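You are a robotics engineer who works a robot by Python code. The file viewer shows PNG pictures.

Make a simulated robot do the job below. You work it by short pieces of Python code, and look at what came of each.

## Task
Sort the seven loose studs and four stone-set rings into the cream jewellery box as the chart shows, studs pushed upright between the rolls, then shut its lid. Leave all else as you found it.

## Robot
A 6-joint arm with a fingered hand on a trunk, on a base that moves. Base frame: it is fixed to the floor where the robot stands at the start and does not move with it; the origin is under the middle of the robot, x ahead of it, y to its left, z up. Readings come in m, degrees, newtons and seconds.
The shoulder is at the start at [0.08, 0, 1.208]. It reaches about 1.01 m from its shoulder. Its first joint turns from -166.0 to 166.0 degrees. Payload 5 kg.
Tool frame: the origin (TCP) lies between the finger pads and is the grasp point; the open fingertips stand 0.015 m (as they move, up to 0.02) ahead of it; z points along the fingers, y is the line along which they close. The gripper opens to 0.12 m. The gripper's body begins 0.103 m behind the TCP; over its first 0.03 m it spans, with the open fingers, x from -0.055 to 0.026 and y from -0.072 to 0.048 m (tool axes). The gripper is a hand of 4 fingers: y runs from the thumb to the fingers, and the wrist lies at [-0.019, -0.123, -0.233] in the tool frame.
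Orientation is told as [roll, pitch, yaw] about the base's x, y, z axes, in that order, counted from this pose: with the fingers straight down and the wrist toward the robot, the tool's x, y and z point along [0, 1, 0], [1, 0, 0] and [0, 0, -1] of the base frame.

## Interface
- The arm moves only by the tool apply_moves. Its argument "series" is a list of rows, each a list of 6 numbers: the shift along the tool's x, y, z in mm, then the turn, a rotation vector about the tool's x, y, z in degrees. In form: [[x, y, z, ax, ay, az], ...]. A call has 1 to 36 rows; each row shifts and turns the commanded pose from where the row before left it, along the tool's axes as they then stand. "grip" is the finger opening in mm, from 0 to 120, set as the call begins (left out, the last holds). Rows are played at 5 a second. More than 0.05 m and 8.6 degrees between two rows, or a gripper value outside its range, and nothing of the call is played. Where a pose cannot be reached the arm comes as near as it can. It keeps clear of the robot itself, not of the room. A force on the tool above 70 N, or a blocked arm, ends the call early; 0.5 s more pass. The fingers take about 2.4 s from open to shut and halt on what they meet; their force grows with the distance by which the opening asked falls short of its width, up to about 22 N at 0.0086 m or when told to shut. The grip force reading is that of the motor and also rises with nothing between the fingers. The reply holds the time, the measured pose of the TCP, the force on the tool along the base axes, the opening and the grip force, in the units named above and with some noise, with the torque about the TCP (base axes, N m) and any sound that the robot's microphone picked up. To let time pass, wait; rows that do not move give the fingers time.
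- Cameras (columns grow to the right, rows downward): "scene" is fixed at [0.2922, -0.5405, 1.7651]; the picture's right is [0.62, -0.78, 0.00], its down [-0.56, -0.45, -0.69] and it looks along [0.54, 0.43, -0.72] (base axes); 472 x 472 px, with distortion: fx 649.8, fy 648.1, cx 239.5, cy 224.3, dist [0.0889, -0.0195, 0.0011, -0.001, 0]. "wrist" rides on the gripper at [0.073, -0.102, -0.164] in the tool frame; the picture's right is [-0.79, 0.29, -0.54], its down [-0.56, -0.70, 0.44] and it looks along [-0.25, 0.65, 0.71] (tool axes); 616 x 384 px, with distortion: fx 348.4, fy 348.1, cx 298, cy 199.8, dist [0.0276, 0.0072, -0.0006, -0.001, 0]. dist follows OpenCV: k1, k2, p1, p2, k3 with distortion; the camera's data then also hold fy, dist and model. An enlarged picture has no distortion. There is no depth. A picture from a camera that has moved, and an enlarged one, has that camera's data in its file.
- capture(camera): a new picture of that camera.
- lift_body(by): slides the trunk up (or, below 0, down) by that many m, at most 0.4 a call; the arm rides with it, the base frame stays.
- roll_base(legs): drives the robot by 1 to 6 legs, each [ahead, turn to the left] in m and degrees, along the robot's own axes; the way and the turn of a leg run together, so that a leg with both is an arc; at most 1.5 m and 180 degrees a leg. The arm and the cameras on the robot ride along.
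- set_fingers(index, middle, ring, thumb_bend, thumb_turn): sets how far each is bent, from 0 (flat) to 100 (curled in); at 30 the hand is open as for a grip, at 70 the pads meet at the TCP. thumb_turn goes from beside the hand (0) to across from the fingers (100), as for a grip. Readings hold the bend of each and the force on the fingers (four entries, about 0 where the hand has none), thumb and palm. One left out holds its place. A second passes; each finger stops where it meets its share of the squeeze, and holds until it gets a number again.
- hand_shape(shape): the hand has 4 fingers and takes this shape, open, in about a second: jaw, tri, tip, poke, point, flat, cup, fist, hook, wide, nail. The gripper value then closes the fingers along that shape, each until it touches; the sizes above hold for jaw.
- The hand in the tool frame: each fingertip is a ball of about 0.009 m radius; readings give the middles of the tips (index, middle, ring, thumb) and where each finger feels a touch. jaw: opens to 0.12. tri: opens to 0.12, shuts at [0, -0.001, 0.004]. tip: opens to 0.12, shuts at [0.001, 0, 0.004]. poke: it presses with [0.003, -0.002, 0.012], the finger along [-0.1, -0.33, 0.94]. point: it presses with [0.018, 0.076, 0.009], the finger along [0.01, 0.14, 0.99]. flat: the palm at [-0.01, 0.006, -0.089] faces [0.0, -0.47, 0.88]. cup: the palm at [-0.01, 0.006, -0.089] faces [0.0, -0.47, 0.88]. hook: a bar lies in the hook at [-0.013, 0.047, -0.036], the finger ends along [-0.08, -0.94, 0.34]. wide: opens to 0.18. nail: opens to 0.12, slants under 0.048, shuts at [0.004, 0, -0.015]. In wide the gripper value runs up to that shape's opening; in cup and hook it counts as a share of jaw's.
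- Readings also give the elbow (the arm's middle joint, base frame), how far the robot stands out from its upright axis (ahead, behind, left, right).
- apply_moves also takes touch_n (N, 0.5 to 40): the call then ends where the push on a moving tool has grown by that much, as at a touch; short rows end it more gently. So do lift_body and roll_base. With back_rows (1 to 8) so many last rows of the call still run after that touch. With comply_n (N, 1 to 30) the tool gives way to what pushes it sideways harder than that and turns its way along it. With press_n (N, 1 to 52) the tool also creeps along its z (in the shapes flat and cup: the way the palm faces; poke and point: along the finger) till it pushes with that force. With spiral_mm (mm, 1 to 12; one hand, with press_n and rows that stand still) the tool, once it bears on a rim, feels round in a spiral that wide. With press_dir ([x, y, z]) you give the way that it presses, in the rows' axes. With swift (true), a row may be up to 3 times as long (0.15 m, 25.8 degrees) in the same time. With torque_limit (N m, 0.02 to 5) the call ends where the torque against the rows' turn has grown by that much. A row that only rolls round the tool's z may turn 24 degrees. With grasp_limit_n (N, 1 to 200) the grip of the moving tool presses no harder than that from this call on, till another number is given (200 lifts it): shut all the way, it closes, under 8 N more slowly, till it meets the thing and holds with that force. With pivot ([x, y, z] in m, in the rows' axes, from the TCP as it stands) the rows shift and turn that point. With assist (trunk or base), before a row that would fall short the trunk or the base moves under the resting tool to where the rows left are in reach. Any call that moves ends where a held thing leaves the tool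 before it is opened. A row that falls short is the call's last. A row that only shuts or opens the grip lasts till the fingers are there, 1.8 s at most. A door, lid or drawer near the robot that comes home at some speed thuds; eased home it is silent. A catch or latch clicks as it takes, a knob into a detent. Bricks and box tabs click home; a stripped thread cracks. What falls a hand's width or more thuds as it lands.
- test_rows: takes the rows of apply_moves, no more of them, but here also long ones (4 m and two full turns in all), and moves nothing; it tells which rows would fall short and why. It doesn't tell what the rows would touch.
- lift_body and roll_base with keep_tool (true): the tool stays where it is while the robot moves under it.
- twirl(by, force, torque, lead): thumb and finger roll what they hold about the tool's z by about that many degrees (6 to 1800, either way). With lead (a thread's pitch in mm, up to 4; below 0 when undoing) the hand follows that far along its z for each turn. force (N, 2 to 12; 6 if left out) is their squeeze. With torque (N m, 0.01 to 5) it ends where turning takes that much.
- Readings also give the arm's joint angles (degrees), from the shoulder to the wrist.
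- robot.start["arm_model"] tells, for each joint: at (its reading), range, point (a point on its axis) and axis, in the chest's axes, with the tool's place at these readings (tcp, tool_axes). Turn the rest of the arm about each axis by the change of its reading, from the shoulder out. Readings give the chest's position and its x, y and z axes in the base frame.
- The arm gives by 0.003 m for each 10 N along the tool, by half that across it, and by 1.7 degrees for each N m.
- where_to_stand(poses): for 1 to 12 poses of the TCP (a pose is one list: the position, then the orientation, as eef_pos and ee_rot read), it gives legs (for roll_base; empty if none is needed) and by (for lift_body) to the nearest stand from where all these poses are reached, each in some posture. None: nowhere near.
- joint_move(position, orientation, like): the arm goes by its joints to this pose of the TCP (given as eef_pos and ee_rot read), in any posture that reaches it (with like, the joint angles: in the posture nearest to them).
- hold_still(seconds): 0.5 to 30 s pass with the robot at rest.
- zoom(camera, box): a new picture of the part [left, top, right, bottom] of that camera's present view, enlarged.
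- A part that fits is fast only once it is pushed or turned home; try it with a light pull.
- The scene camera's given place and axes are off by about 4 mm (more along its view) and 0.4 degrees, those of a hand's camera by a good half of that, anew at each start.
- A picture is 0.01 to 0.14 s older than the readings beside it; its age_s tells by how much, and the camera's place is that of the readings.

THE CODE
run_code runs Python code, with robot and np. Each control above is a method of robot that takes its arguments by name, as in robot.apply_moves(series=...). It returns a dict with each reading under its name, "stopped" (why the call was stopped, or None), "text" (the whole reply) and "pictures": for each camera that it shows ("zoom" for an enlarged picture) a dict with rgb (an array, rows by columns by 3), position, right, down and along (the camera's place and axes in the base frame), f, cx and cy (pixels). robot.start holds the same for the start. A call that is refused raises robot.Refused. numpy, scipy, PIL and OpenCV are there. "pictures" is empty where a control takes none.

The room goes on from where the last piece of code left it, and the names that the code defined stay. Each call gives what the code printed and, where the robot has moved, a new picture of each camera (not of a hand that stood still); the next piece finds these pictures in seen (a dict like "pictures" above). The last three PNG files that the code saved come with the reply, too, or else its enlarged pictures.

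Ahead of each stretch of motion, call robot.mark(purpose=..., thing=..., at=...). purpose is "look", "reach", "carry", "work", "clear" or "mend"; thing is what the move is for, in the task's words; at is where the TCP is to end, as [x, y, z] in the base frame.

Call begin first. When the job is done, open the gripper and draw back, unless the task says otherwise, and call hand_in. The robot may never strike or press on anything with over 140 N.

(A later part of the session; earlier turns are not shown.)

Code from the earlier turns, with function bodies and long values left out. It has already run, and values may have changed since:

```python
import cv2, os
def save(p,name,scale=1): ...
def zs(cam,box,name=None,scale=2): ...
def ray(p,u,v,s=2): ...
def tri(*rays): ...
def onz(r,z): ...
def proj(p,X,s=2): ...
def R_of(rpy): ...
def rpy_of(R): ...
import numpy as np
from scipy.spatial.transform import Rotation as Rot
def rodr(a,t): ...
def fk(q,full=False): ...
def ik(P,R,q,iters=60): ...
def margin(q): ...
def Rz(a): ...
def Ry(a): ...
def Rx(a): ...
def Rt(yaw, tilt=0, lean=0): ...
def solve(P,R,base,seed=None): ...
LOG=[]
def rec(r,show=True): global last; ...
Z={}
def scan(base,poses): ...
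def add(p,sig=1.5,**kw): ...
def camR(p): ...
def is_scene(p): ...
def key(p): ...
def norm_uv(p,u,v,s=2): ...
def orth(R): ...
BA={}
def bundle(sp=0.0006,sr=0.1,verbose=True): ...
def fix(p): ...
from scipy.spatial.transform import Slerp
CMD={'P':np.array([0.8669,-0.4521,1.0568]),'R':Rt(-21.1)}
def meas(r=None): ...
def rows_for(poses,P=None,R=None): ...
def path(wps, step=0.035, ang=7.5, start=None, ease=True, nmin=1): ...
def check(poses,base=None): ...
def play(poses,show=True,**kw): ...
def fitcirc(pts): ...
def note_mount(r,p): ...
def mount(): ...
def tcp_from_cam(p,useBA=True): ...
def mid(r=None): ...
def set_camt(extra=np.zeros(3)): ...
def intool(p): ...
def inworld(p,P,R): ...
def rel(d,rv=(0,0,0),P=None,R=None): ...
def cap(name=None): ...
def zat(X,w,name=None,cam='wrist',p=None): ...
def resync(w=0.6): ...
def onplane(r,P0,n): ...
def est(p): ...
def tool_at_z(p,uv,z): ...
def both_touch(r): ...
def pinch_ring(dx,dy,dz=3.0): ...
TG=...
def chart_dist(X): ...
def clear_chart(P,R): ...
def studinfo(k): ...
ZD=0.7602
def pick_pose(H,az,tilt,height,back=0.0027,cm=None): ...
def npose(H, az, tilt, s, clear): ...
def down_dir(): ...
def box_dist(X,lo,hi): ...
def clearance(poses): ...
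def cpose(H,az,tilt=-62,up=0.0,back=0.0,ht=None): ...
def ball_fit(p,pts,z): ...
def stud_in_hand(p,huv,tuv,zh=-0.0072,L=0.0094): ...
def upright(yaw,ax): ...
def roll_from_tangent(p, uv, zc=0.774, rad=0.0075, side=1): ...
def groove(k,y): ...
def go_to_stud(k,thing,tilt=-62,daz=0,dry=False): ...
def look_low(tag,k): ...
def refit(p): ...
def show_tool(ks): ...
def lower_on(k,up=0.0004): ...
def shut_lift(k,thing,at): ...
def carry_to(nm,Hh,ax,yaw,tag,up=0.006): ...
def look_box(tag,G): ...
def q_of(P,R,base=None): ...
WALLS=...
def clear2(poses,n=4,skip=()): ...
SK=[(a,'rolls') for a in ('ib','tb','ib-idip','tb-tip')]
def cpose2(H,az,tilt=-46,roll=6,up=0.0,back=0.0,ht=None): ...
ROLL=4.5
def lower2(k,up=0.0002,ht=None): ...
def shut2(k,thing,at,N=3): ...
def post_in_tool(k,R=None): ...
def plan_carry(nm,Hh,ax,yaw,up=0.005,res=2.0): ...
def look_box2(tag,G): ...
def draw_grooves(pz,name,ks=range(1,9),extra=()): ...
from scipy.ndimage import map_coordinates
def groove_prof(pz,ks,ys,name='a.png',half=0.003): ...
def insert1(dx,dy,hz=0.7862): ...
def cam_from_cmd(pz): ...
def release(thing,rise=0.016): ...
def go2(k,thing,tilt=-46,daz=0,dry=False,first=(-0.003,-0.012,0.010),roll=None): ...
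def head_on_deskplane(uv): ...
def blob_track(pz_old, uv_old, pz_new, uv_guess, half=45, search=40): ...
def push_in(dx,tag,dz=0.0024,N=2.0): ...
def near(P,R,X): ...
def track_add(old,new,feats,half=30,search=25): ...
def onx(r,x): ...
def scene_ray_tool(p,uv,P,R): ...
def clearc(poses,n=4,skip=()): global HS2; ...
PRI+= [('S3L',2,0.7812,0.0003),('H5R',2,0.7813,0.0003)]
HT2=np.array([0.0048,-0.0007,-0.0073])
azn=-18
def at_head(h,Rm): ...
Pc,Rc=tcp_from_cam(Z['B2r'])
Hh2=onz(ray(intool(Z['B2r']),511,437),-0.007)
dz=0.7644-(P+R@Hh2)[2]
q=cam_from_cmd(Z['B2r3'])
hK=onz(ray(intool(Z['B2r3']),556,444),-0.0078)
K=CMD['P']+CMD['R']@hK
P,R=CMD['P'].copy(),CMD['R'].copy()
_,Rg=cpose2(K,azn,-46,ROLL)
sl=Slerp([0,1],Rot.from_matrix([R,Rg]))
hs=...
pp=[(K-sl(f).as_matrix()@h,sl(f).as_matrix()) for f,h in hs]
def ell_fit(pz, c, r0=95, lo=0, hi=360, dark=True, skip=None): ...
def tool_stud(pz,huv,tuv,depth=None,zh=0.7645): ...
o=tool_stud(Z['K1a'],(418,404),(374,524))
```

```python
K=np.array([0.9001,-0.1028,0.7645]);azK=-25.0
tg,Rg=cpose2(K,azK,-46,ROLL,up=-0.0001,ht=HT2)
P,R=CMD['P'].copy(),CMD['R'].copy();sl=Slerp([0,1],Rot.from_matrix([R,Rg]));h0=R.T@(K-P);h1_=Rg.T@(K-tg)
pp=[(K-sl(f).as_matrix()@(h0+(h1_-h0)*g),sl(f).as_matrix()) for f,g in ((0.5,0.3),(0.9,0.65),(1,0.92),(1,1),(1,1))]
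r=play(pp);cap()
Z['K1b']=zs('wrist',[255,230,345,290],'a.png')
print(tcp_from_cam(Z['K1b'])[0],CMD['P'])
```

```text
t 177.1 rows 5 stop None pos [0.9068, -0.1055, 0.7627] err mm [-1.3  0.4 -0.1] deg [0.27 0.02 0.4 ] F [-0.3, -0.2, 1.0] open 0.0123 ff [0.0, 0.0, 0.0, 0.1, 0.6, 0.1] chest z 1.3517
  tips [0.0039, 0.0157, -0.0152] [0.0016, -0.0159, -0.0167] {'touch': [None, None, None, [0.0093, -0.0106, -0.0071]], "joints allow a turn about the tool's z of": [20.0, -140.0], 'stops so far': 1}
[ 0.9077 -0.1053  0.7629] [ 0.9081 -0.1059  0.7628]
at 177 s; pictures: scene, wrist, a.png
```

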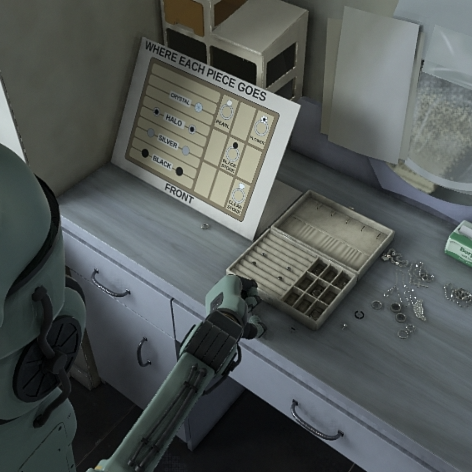

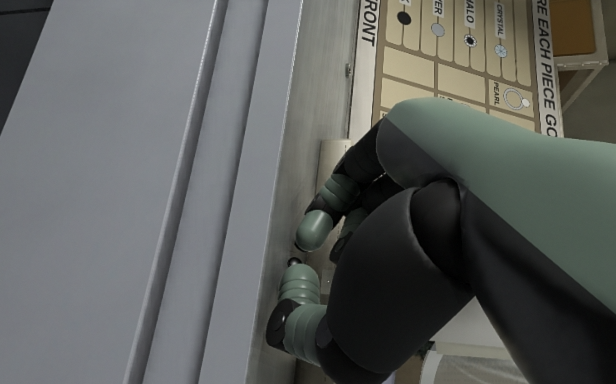

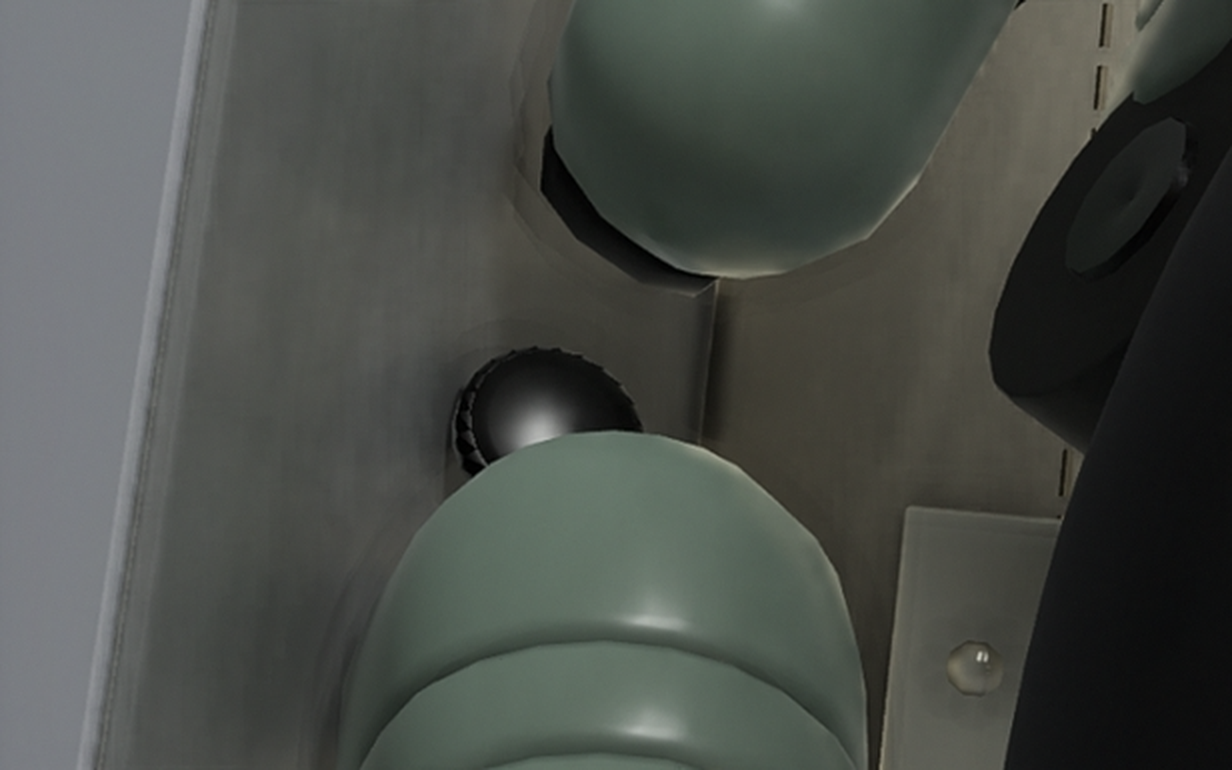

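```python
q=intool(Z['K1b']);upv=CMD['R'].T@[0,0,1.]
for uv in [(531,430),(534,450),(542,439),(542,442),(547,437)]: print(uv,head_on_deskplane(uv))
print('clasp pred',proj(fix(Z['K1b']),BA['X']['clasp']))
add(Z['K1b'],sig=4,clasp=(976,668),K1=(547,437));add(Z['K1a'],sig=3,K1=(418,404),K1t=(374,524));add(Z['K1a'],sig=5,clasp=(853,736));add(Z['B2r3'],sig=4,K1=(556,444))
PRI+=[('K1',2,0.7645,0.0002),('K1t',2,0.7609,0.0003)]
refit(Z['K1b']);show_tool(['K1']);print(studinfo('K1'),np.linalg.norm(BA['X']['K1']-BA['X']['K1t']))
print('nail corner height',(CMD['P']+CMD['R']@[0.009,-0.010,-0.0065])[2]-ZD)
```

```text
(531, 430) [ 0.0049 -0.0003 -0.0071]
(534, 450) [ 0.0041 -0.0006 -0.0063]
(542, 439) [ 0.0037  0.0005 -0.0058]
(542, 442) [ 0.0036  0.0004 -0.0057]
(547, 437) [ 0.0033  0.001  -0.0053]
clasp pred [977.9154 663.9469]
['rms 0.512165384709516']
pose [ 0.9076 -0.1051  0.7628] [-45.9  -4.4  63.7] noise [-0.07 -0.16 -0.02  0.01  0.   -0.  ]
K1 [ 0.9016 -0.1017  0.7645] [ 0.0036  0.0005 -0.0061]
index ball height 0.010634873603753148
(array([ 0.9016, -0.1017,  0.7645]), np.float64(-25.148228397740798)) 0.009474093532100637
nail corner height -4.522274172835683e-05
at 177 s; pictures: none, as the robot has not moved
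```

```python
P,R=CMD['P'].copy(),CMD['R'].copy();d=BA['X']['K1']-R@[0.0044,-0.0005,-0.0071]-P;print(d*1e3);d[2]=0.0001
r=play([(P+d*0.7,R),(P+d,R),(P+d,R)]);cap()
Z['K1b2']=zs('wrist',[255,230,345,290],'a.png')
u=blob_track(Z['K1b'],(520,395),Z['K1b2'],(515,395),half=42,search=35);v=blob_track(Z['K1b'],(976,668),Z['K1b2'],(976,668),half=35,search=35);print(u,v)
add(Z['K1b2'],sig=3,K1=(u[0][0]+27,u[0][1]+42),clasp=v[0])
refit(Z['K1b2']);show_tool(['K1']);q=intool(Z['K1b2']);print(head_on_deskplane((u[0][0]+27,u[0][1]+42)))
```

```text
[ 1.6308  0.3354 -0.0731]
t 177.8 rows 3 stop None pos [0.9077, -0.1045, 0.7628] err mm [-1.5  0.3 -0.1] deg [ 0.05  0.04 -0.03] F [0.0, -0.1, 2.0] open 0.0123 ff [0.1, 0.0, 0.1, 0.1, 1.8, 0.1] chest z 1.3517
  tips [0.0039, 0.0157, -0.0152] [0.0035, -0.0157, -0.0169] {'touch': [None, None, None, [0.0104, -0.0104, -0.0074]], "joints allow a turn about the tool's z of": [20.0, -140.0], 'stops so far': 1}
((np.int64(499), np.int64(389)), 1.0) ((np.int64(959), np.int64(665)), 0.9)
['rms 0.5106041885084585']
pose [ 0.908  -0.1051  0.7637] [-45.8  -4.5  63.7] noise [-0.62  0.3  -0.04 -0.02 -0.06  0.01]
K1 [ 0.9018 -0.1016  0.7645] [ 0.0044  0.0004 -0.0056]
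index ball height 0.011547560816095315
[ 0.0052 -0.0007 -0.0075]
at 178 s; pictures: scene, wrist, a.png
```

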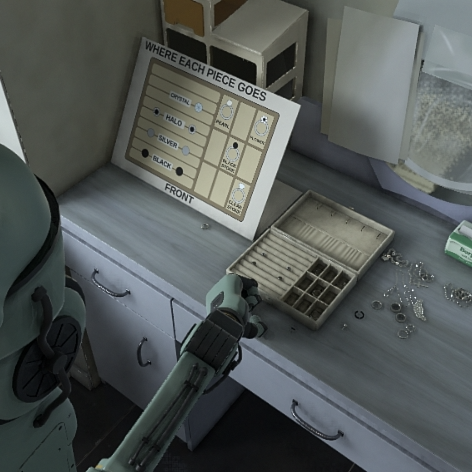

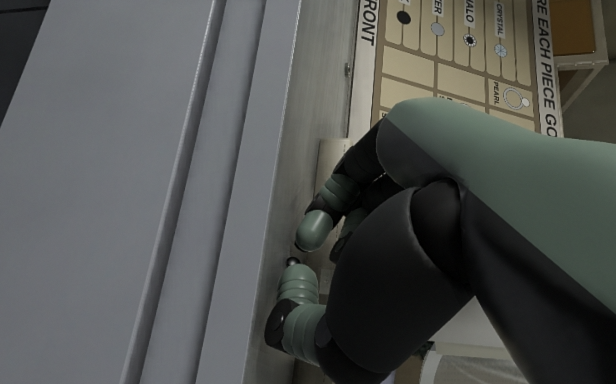

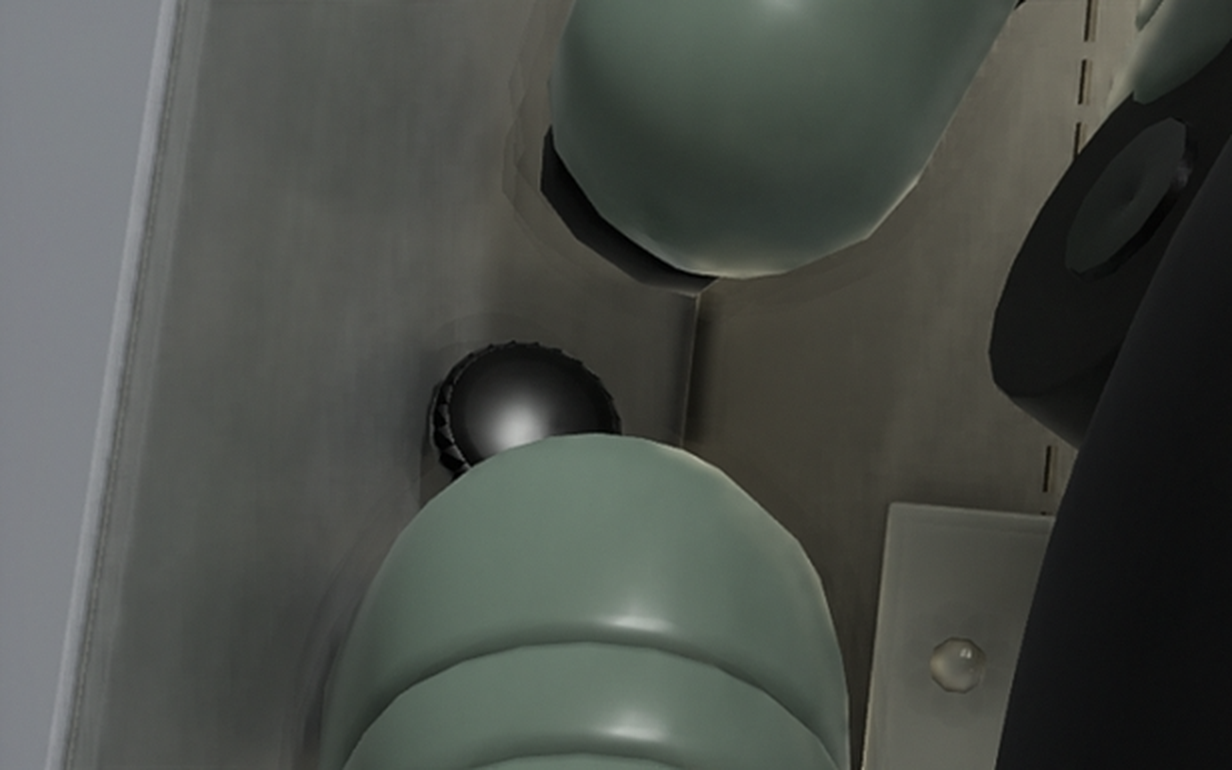

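```python
P,R=CMD['P'].copy(),CMD['R'].copy();f=np.array([0.0005,0.0002,0])
r=play([(P+[0,0,0.0012],R),(P+f+[0,0,0.0012],R),(P+f+[0,0,0.0002],R),(P+f+[0,0,0.0002],R)]);cap()
Z['K1b3']=zs('wrist',[255,230,345,290],'a.png')
u=blob_track(Z['K1b'],(520,395),Z['K1b3'],(515,395),half=42,search=35);v=blob_track(Z['K1b'],(976,668),Z['K1b3'],(976,668),half=35,search=35);print(u,v)
add(Z['K1b3'],sig=3,K1=(u[0][0]+27,u[0][1]+42),clasp=v[0])
refit(Z['K1b3']);show_tool(['K1']);q=intool(Z['K1b3']);print(head_on_deskplane((u[0][0]+27,u[0][1]+42)))
```

```text
t 178.7 rows 4 stop None pos [0.9103, -0.1059, 0.7629] err mm [ 1.8 -1.  -1. ] deg [-0.07  0.08 -0.  ] F [0.2, 0.1, 1.3] open 0.0123 ff [0.0, 0.0, 0.1, 0.0, 0.6, 0.0] chest z 1.3517
  tips [0.0039, 0.0157, -0.0152] [0.0032, -0.0155, -0.0158] {'touch': [None, None, None, [0.01, -0.0095, -0.0066]], "joints allow a turn about the tool's z of": [20.0, -140.0], 'stops so far': 1}
((np.int64(492), np.int64(372)), 1.0) ((np.int64(954), np.int64(650)), 0.91)
['rms 0.5097271681281679']
pose [ 0.9094 -0.1056  0.7637] [-45.9  -4.4  63.6] noise [ 0.75  0.35 -0.13 -0.03  0.08 -0.02]
K1 [ 0.9018 -0.1015  0.7645] [ 0.0054  0.0003 -0.0068]
index ball height 0.011480241178606465
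[ 0.0062 -0.0009 -0.0086]
at 179 s; pictures: scene, wrist, a.png
```

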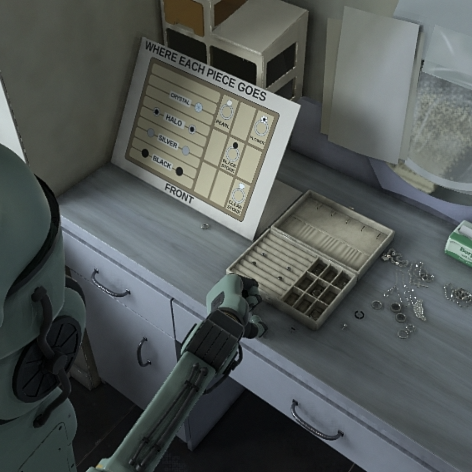

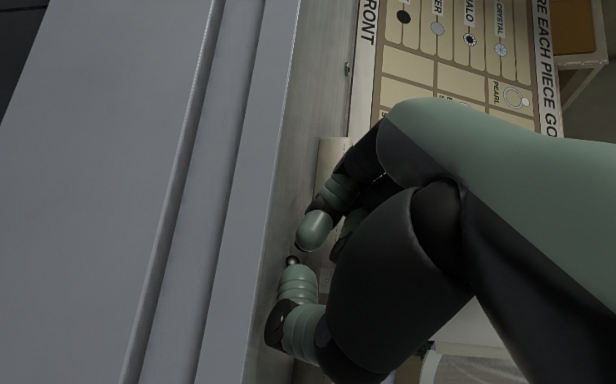

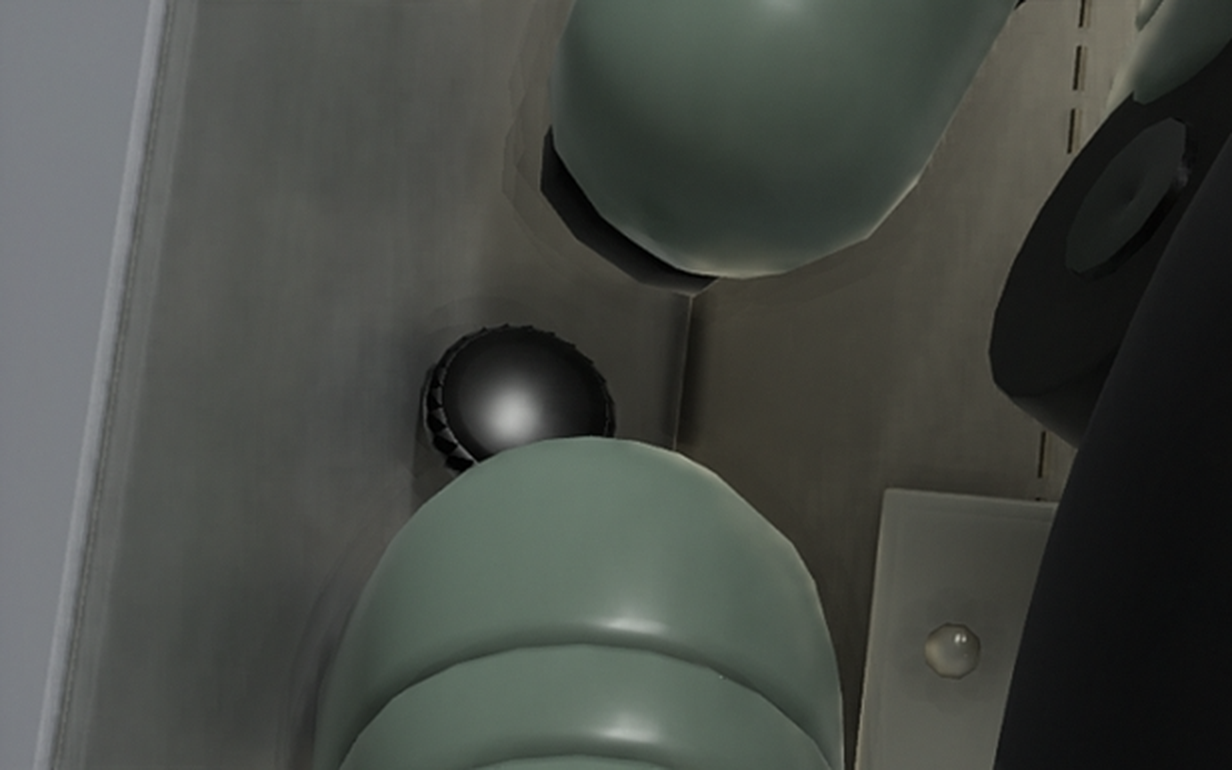

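```python
ax=post_in_tool('K1');print(ax)
P,R=CMD['P'].copy(),CMD['R'].copy();tg=P+R[:,1]*0.0007+[0,0,-0.0004]
r=play([(tg,R),(tg,R)]);cap()
Z['K1b4']=zs('wrist',[255,230,345,290],'c.png')
u=blob_track(Z['K1b'],(520,395),Z['K1b4'],(505,390),half=42,search=35);print(u[0][0]+27,u[0][1]+42,u[1])
if 515<u[0][0]+27<545 and 418<u[0][1]+42<450:
    r=shut2('K1','black stud',[round(groove(1,-0.035),4),-0.035,0.776],N=3.5)
```

```text
[-0.3687 -0.017   0.9294]
t 179.6 rows 2 stop None pos [0.9099, -0.1058, 0.7629] err mm [ 0.1 -0.9 -0.4] deg [-0.    0.09  0.12] F [-1.0, -0.1, 2.5] open 0.0124 ff [0.1, 0.0, 0.0, 0.0, 2.3, 0.0] chest z 1.3517
  tips [0.0039, 0.0157, -0.0152] [0.0026, -0.0161, -0.0169] {'touch': [None, None, None, [0.0094, -0.01, -0.0075]], "joints allow a turn about the tool's z of": [20.0, -140.0], 'stops so far': 1}
538 424 1.0
t 181.1 rows 6 stop None pos [0.9104, -0.1056, 0.7633] err mm [ 0.6 -0.7 -0. ] deg [0.09 0.05 0.12] F [0.5, 0.0, 3.1] open 0.0014 ff [5.4, 0.0, 0.0, 0.1, 3.7, 0.0] chest z 1.3517
  tips [0.0051, 0.0103, -0.0148] [0.0029, -0.0111, -0.0158] {'mean force': [0.12, 0.36, 3.05], 'touch': [[0.0059, 0.0028, -0.0061], None, None, [0.0037, -0.0045, -0.008]], "joints allow a turn about the tool's z of": [20.0, -140.0], 'stops so far': 1}
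t 182.2 rows 4 stop None pos [0.908, -0.106, 0.7816] err mm [-1.8 -1.1 -1.7] deg [-0.    0.09  0.12] F [0.5, 0.6, 0.1] open 0.0007 ff [2.8, 0.0, 0.1, 0.0, 2.7, 0.0] chest z 1.3517
  tips [0.0043, 0.0092, -0.0141] [0.0026, -0.0123, -0.016] {'touch': [[0.0034, 0.0036, -0.0064], None, None, [0.0039, -0.0048, -0.0069]], "joints allow a turn about the tool's z of": [20.0, -140.0], 'stops so far': 1}
at 182 s; pictures: scene, wrist, c.png, a.png, b.png
```

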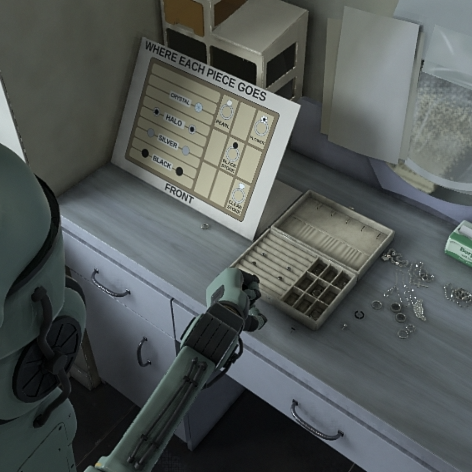

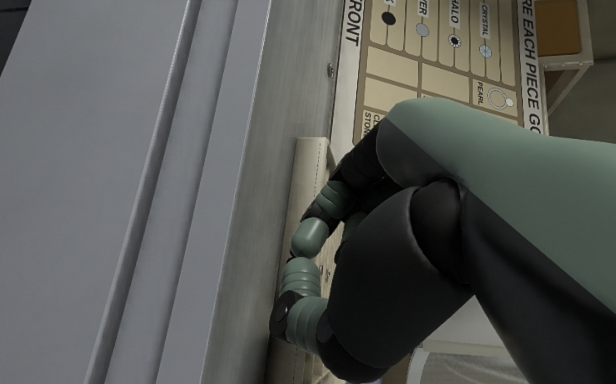

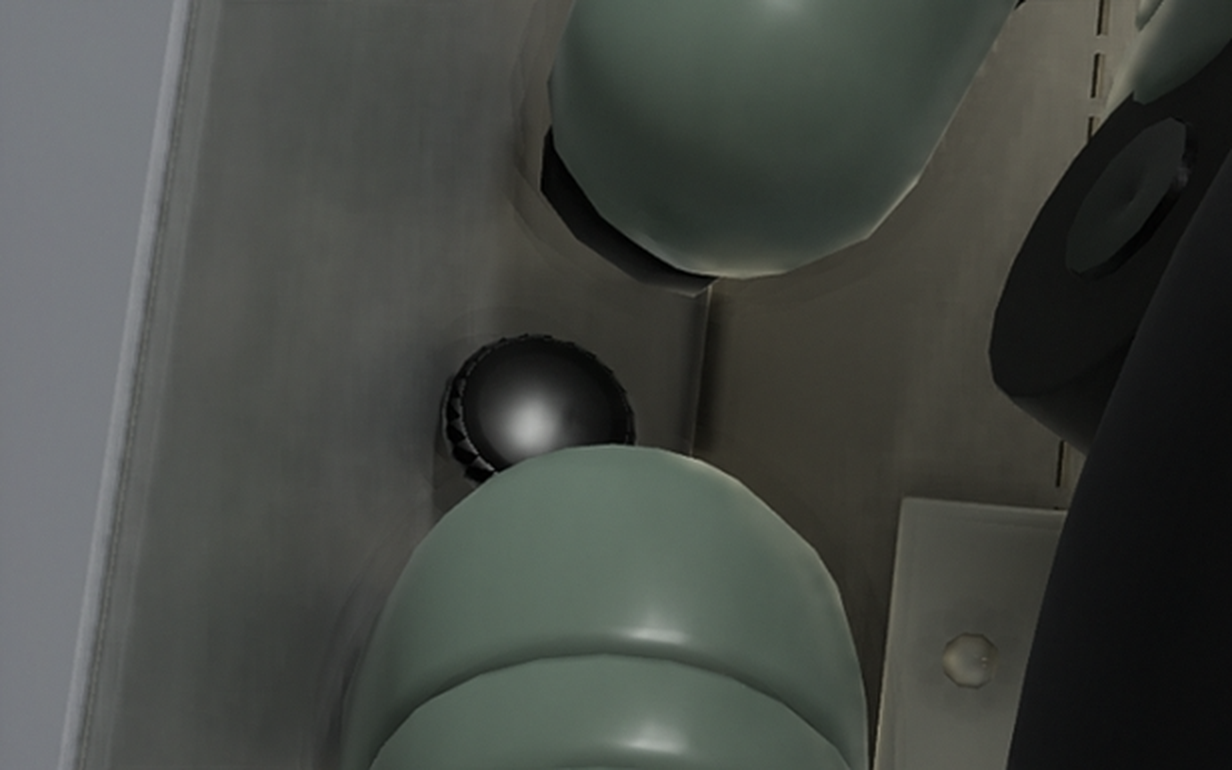

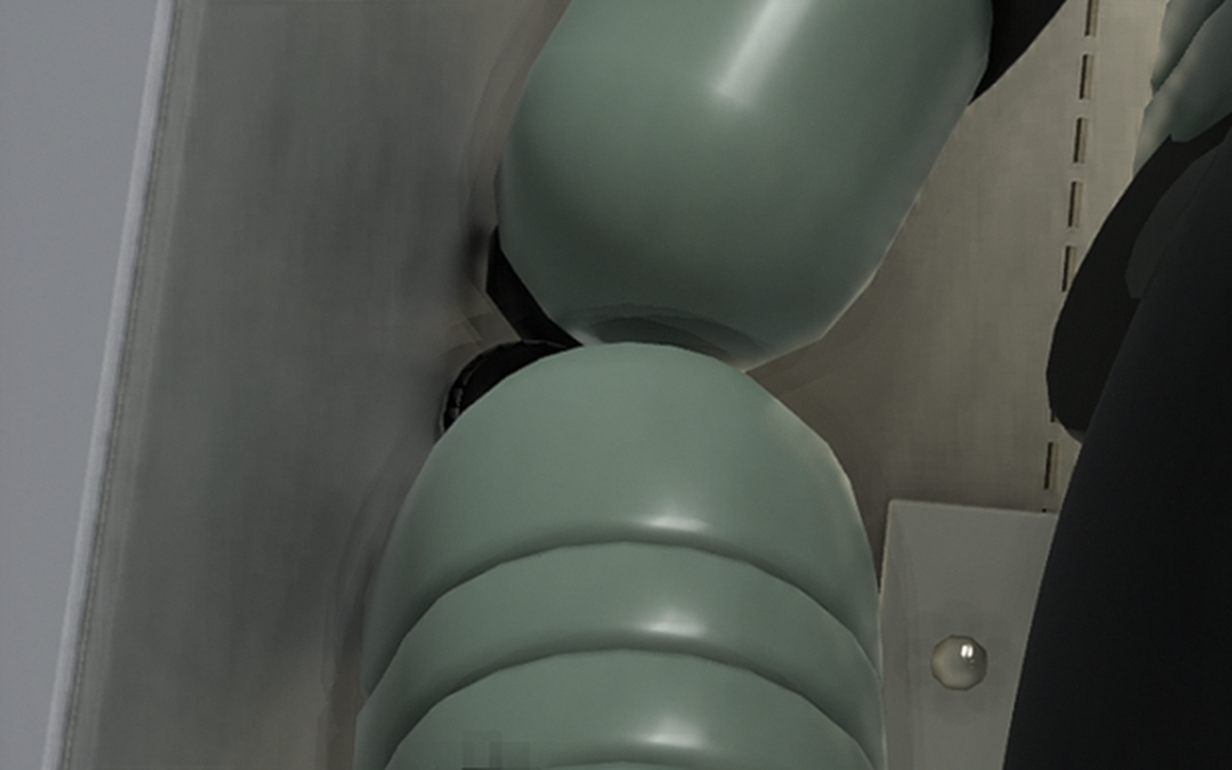

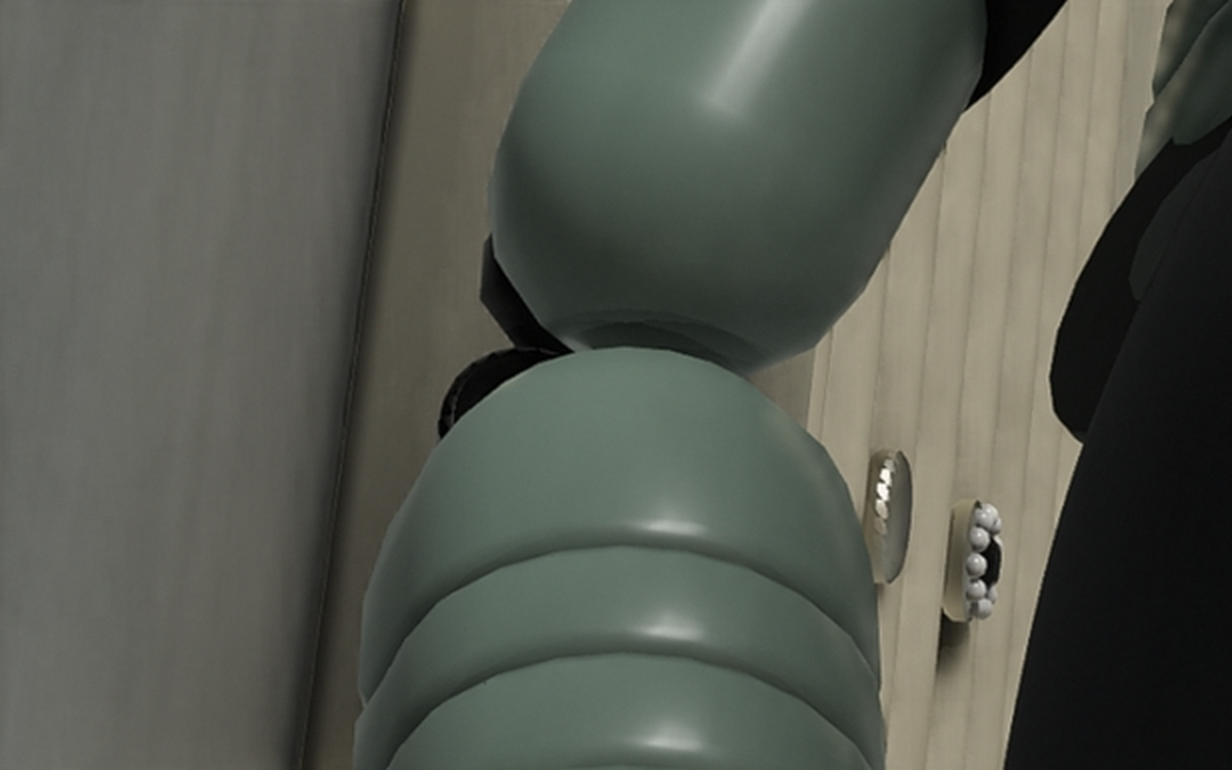

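```python
q=intool(Z['K1d']);Hh=onz(ray(q,533,437),-0.0072);print(Hh)
THING='black stud'
def plan_carry(nm,Hh,ax,yaw,up=0.005,res=2.0,za=0.804,zb=0.806):
    k,y=TG[nm];G=np.array([groove(k,y),y,0.7805])
    ax2=Rot.from_rotvec([0,np.radians(res),0]).apply(ax)
    Rg=upright(yaw,ax2);tg=G+[0,0,up]-Rg@(Hh+0.0094*ax)
    P,R=CMD['P'],CMD['R'];sl=Slerp([0,1],Rot.from_matrix([R,Rg]))
    a=P+(tg-P)*0.2;a[2]=za;b=P+(tg-P)*0.8;b[2]=zb
    pp=path([(a,sl(0.22).as_matrix()),(b,sl(0.86).as_matrix()),(tg+[0,0,0.005],Rg),(tg,Rg)],step=0.033,ang=7)
    tipc=min(min(box_dist(p+r@(Hh+0.0094*ax),*w) for w in WALLS.values()) for p,r in pp[:-2])
    print(nm,yaw,len(pp),check(pp),clearc(pp,3),'tip clear',round(tipc*1e3,1),np.round(rpy_of(Rg),1),'seated',clearc([(tg-[0,0,up+0.0094-0.0035],Rg)],4,SK))
    return pp,G
pp,G=plan_carry('g1L',Hh,ax,67,za=0.798,zb=0.801)
r=play(pp);cap()
look_box2('K1e',G)
Z['K1e_g']=zs('wrist',[180,200,400,384])
draw_grooves(Z['K1e_g'],'b.png',extra=[BA['X'][k] for k in ('S3R','S3L','H5L','H5R','divfront','clasp','FLtop_in')])
print('cam',fix(Z['K1e'])['position'],'tcp from cam',tcp_from_cam(Z['K1e'])[0],CMD['P'])
```

```text
[ 0.0046 -0.0006 -0.0072]
g1L 67 10 ('margin 24, max step 11', array([-23.,  32.,  59.,  42., -90., -58.])) [('ib/rolls', 12.2), ('tb-tip/front', 13.4), ('tip/front', 13.7)] tip clear 12.4 [19.6 -1.  66.8] seated [('tip/front', 4.2), ('idip/left', 4.4), ('tb-tip/front', 4.9), ('ib-idip/left', 5.3)]
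t 184.4 rows 10 stop stopped in row 9: the held thing left the tool; the commanded pose is now the measured one pos [0.9518, -0.0551, 0.7994] err mm [-15.9 -20.1  12.8] deg [ -5.66 -12.19  -1.32] F [-0.5, 0.7, -0.7] open 0.0 ff [0.1, 0.0, 0.0, 0.0, 0.0, 0.0] chest z 1.352
  tips [0.0057, 0.0064, -0.0154] [0.0026, -0.0094, -0.0175] {"joints allow a turn about the tool's z of": [150.0, -70.0], 'stops so far': 1, 'stopped in row 9': 'the held thing left the tool; the commanded pose is now the measured one'}
{'divfront': (744, 860), 'div1': (1104, 834), 'FLtop_in': (702, 295), 'BLtop_in': (1109, 365), 'clasp': (689, 751), 'div2': (938, 853), 'S3R': (910, 680), 'S3L': (867, 420), 'H5L': (962, 436), 'H5R': (1015, 674), 'hingeL': (1148, 450), 'chartcorner': (967, 327)} (385, 616, 3)
scene: groove point [482.3341 525.2848] head [537.5183 557.8396] tip [563.1796 618.7796]
cam [ 0.8603 -0.1273  0.9691] tcp from cam [ 0.9524 -0.0549  0.8003] [ 0.9518 -0.0551  0.7994]
at 184 s; pictures: scene, wrist, a.png, c.png, b.png
```

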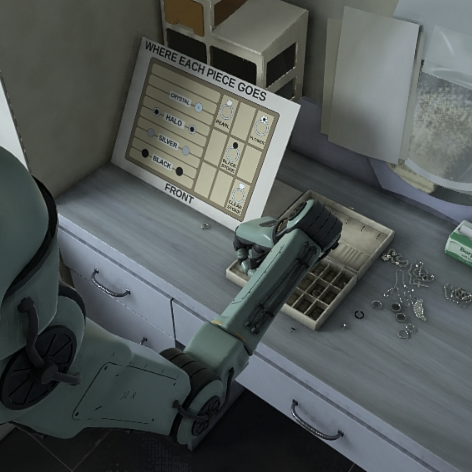

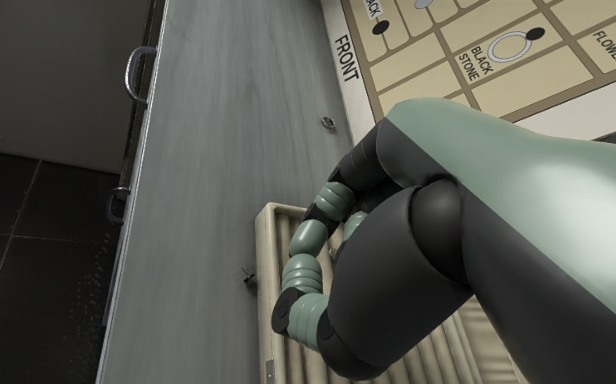

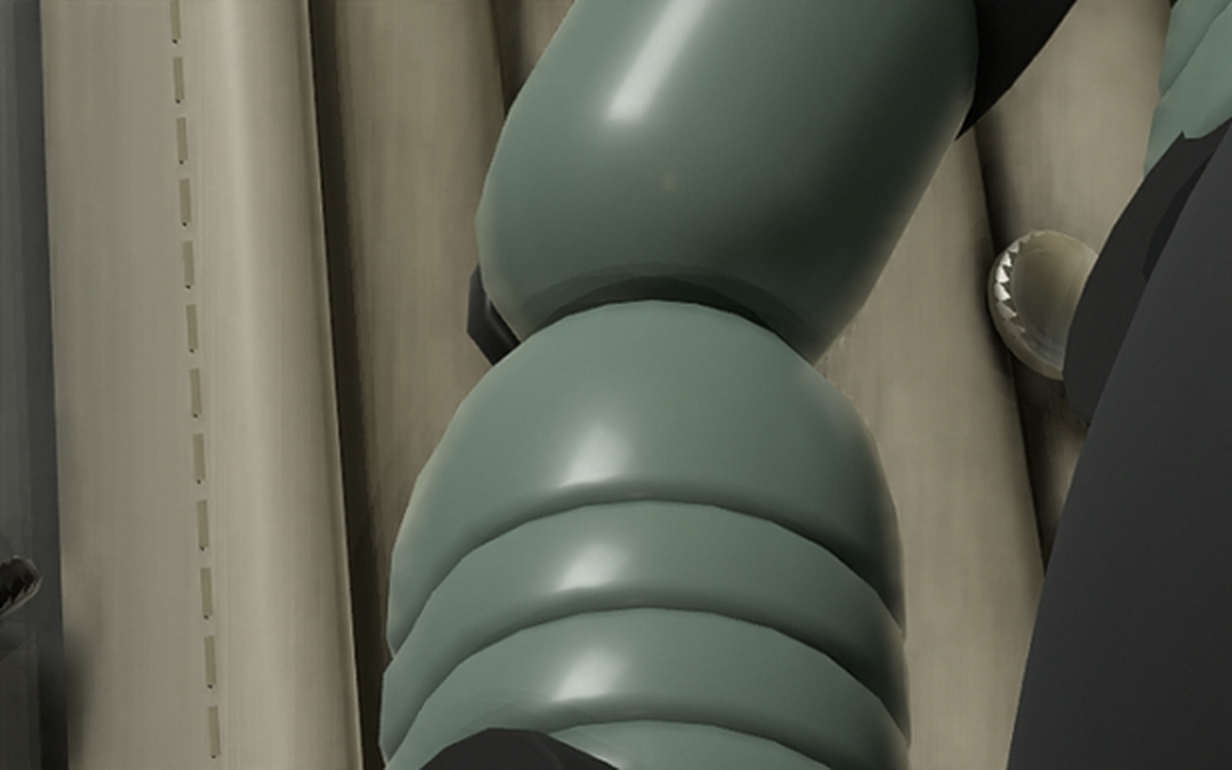

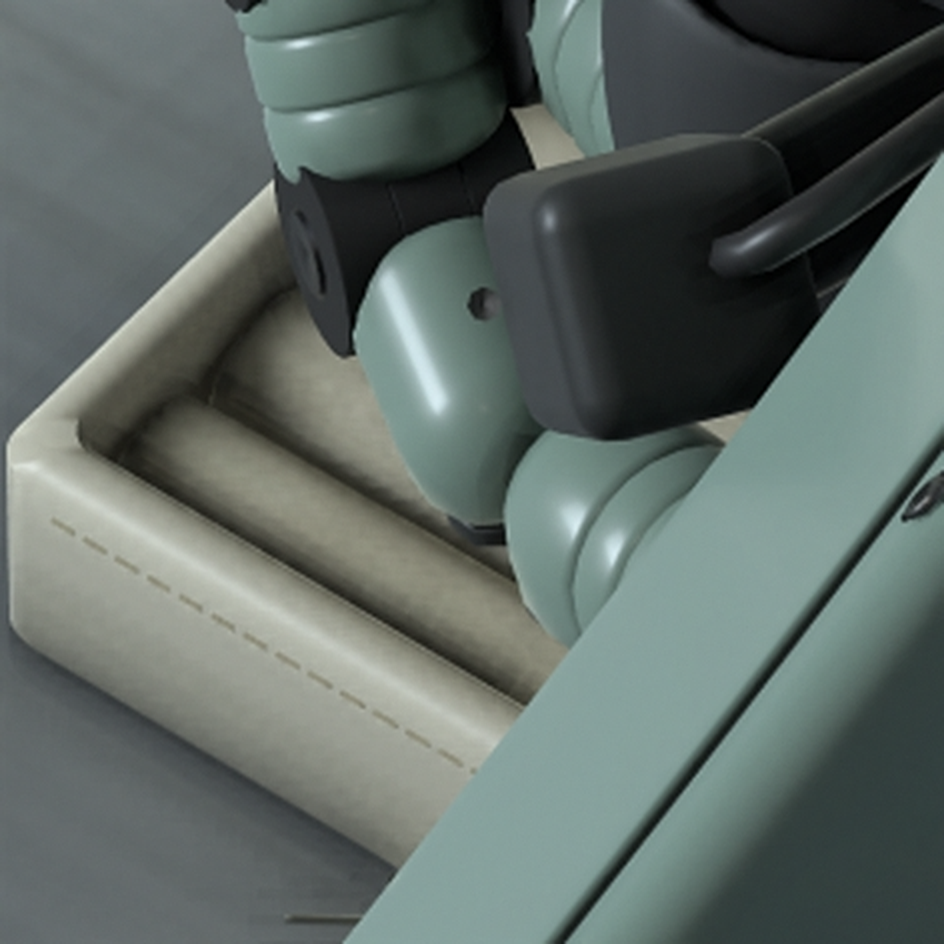

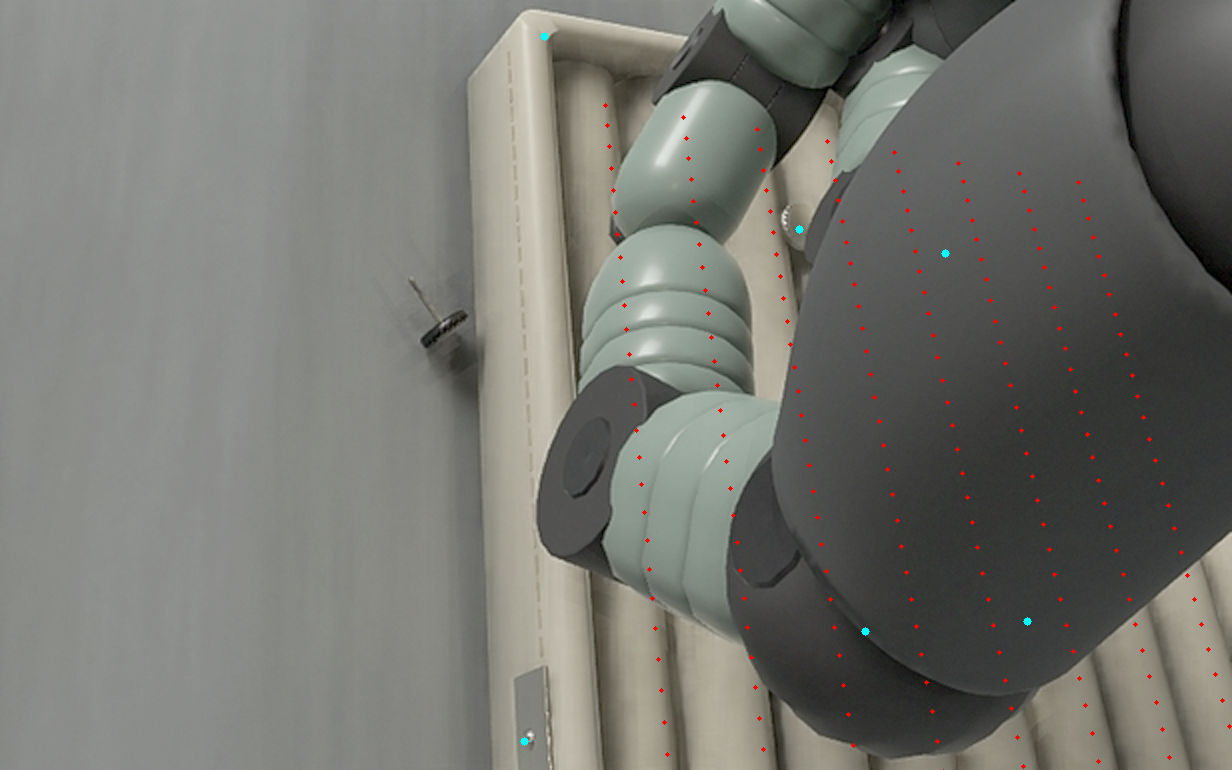

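```python
Z['K2a']=zs('wrist',[215,250,295,300],'a.png')
Z['K2_s']=zat(np.array([0.937,-0.05,0.765]),32,'b.png',cam='scene')
Z['K2a_c']=zs('wrist',[240,340,310,384],'c.png')
p=fix(Z['K2a_c']);print(proj(p,BA['X']['clasp']))
print(onz(ray(fix(Z['K1e_g']),445,330),0.7645),onz(ray(fix(Z['K1e_g']),412,280),0.7609),onz(ray(fix(Z['K1e_g']),412,280),0.7644))
print('wall foot',[onz(ray(fix(Z['K1e_g']),*uv),ZD) for uv in [(470,90),(477,330),(488,740)]])
print([(l['clock'],l.get('sound')) for l in LOG[-2:]],last['text'][-400:])
```

```text
[493.2441 643.7111]
[ 0.9391 -0.0474  0.7645] [ 0.9351 -0.0383  0.7609] [ 0.9338 -0.0398  0.7644]
wall foot [array([ 0.9461, -0.0018,  0.7602]), array([ 0.9461, -0.0453,  0.7602]), array([ 0.946 , -0.1039,  0.7602])]
[(182.2, None), (184.4, None)] ut the tool's z of: [150.0, -70.0]
trunk travel left (down, up): [-0.631, 0.209]
robot x, y, heading: [0.341, -0.1768, -21.3]
stands out: [0.617, 0.296, 0.394, 0.338]
chest position: [0.3378, -0.176, 1.352]
chest axes: [[0.9334, -0.3587, 0.0016], [0.3587, 0.9334, 0.0006], [-0.0017, 0.0, 1.0]]
stops so far: 1
stopped in row 9: the held thing left the tool; the commanded pose is now the measured one
at 184 s; pictures: a.png, b.png, c.png
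```

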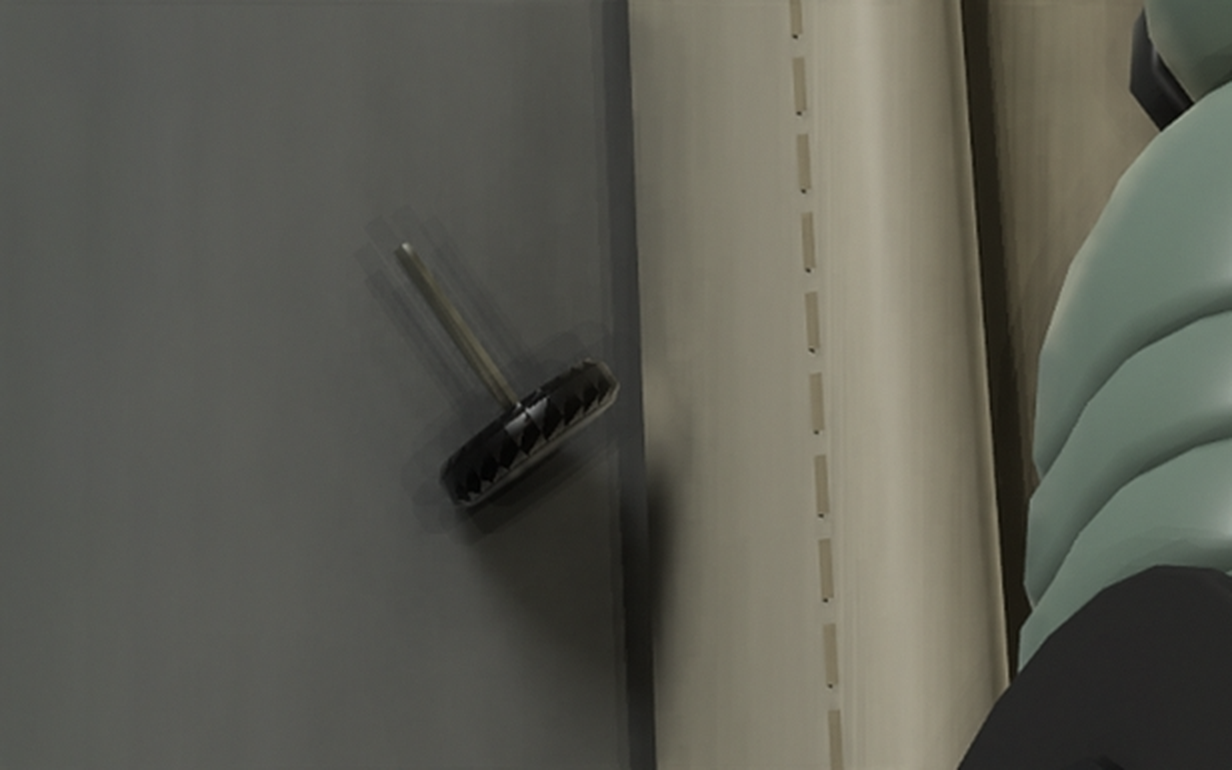

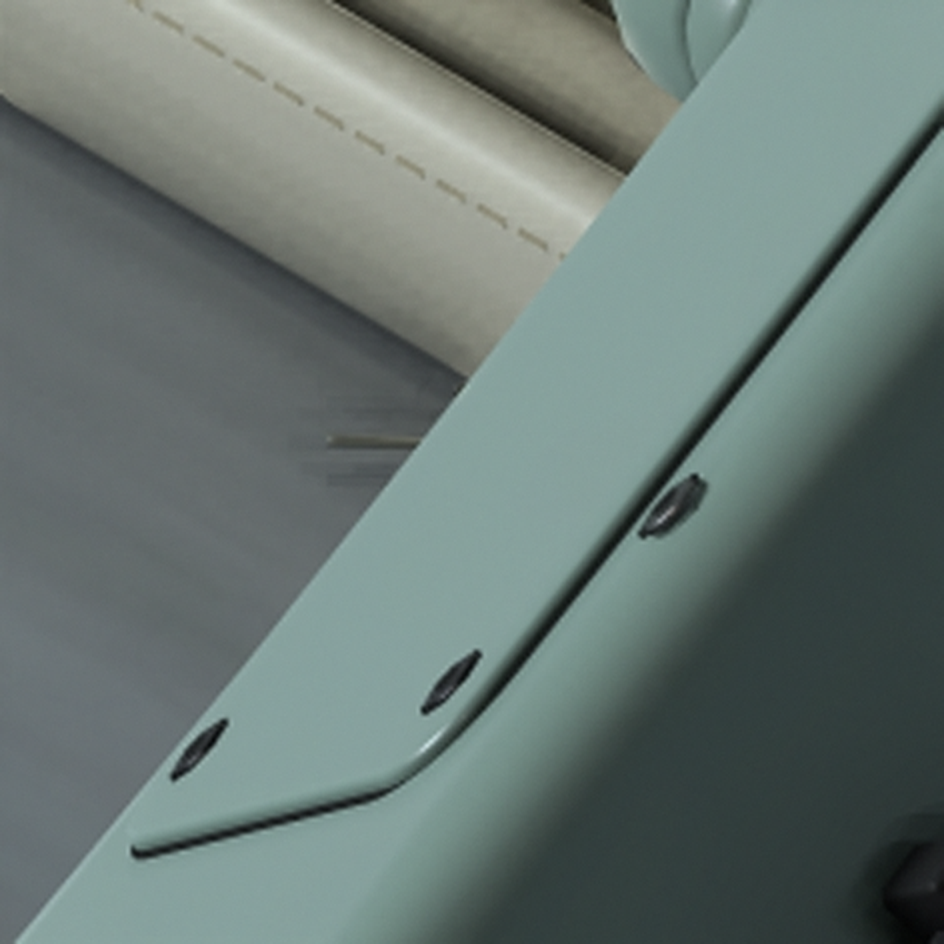

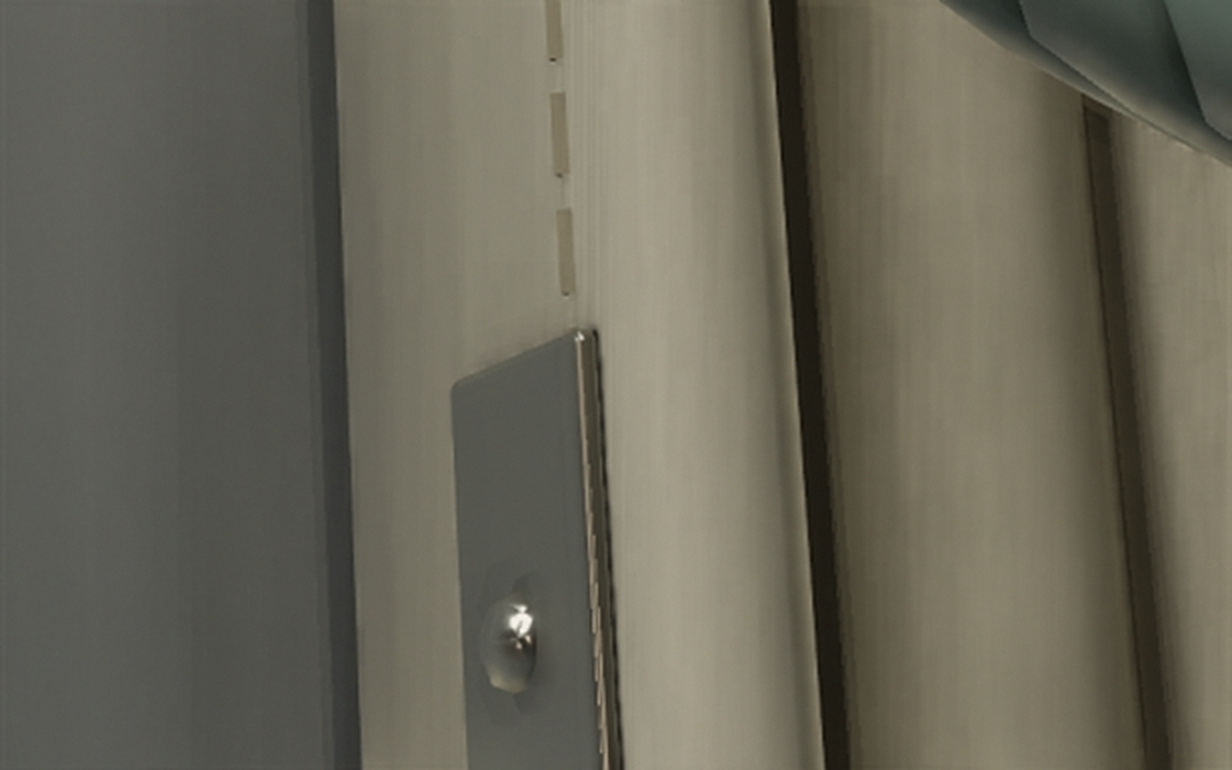

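```python
add(Z['K2a'],sig=3,K2=(530,434),K2t=(404,250));add(Z['K2_s'],sig=3,K2t=(329,441));add(Z['K2a_c'],sig=5,clasp=(510,643));add(Z['K1e'],sig=6,S3L=(1066,306))
PRI+=[('K2',2,0.7644,0.0001)]
refit(Z['K2a']);print(studinfo('K2'),BA['X']['K2t'],np.linalg.norm(BA['X']['K2']-BA['X']['K2t']))
p=fix(Z['K2a'])
print('wall foot',[onz(ray(p,*uv),ZD+0.001) for uv in [(628,10),(644,400),(657,760)]])
print('stitch/top outer',[onz(ray(p,*uv),0.785) for uv in [(812,10),(850,760)]],'top inner',[onz(ray(p,*uv),0.786) for uv in [(962,10),(1008,680)]])
ps=fix(Z['K2_s']);print('scene wall foot',[onz(ray(ps,*uv),ZD+0.001) for uv in [(0,98),(460,377)]])
print('head ends',onz(ray(p,445,485),0.7644),onz(ray(p,617,380),0.7644))
```

```text
['rms 0.5078429756237866']
pose [ 0.9521 -0.0549  0.7997] [ 6.2 -0.9 65.7] noise [-0.36  0.19  0.31 -0.02 -0.05 -0.01]
(array([ 0.9386, -0.0476,  0.7644]), np.float64(123.69722416595728)) [ 0.9334 -0.0397  0.7637] 0.009485244403776048
wall foot [array([ 0.9448, -0.0261,  0.7612]), array([ 0.9451, -0.0443,  0.7612]), array([ 0.9452, -0.06  ,  0.7612])]
stitch/top outer [array([ 0.9431, -0.0367,  0.785 ]), array([ 0.9432, -0.0673,  0.785 ])] top inner [array([ 0.9494, -0.0363,  0.786 ]), array([ 0.9495, -0.0641,  0.786 ])]
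scene wall foot [array([ 0.9445, -0.0026,  0.7612]), array([ 0.9447, -0.0421,  0.7612])]
head ends [ 0.9348 -0.0501  0.7644] [ 0.9426 -0.0448  0.7644]
at 184 s; pictures: none, as the robot has not moved
```

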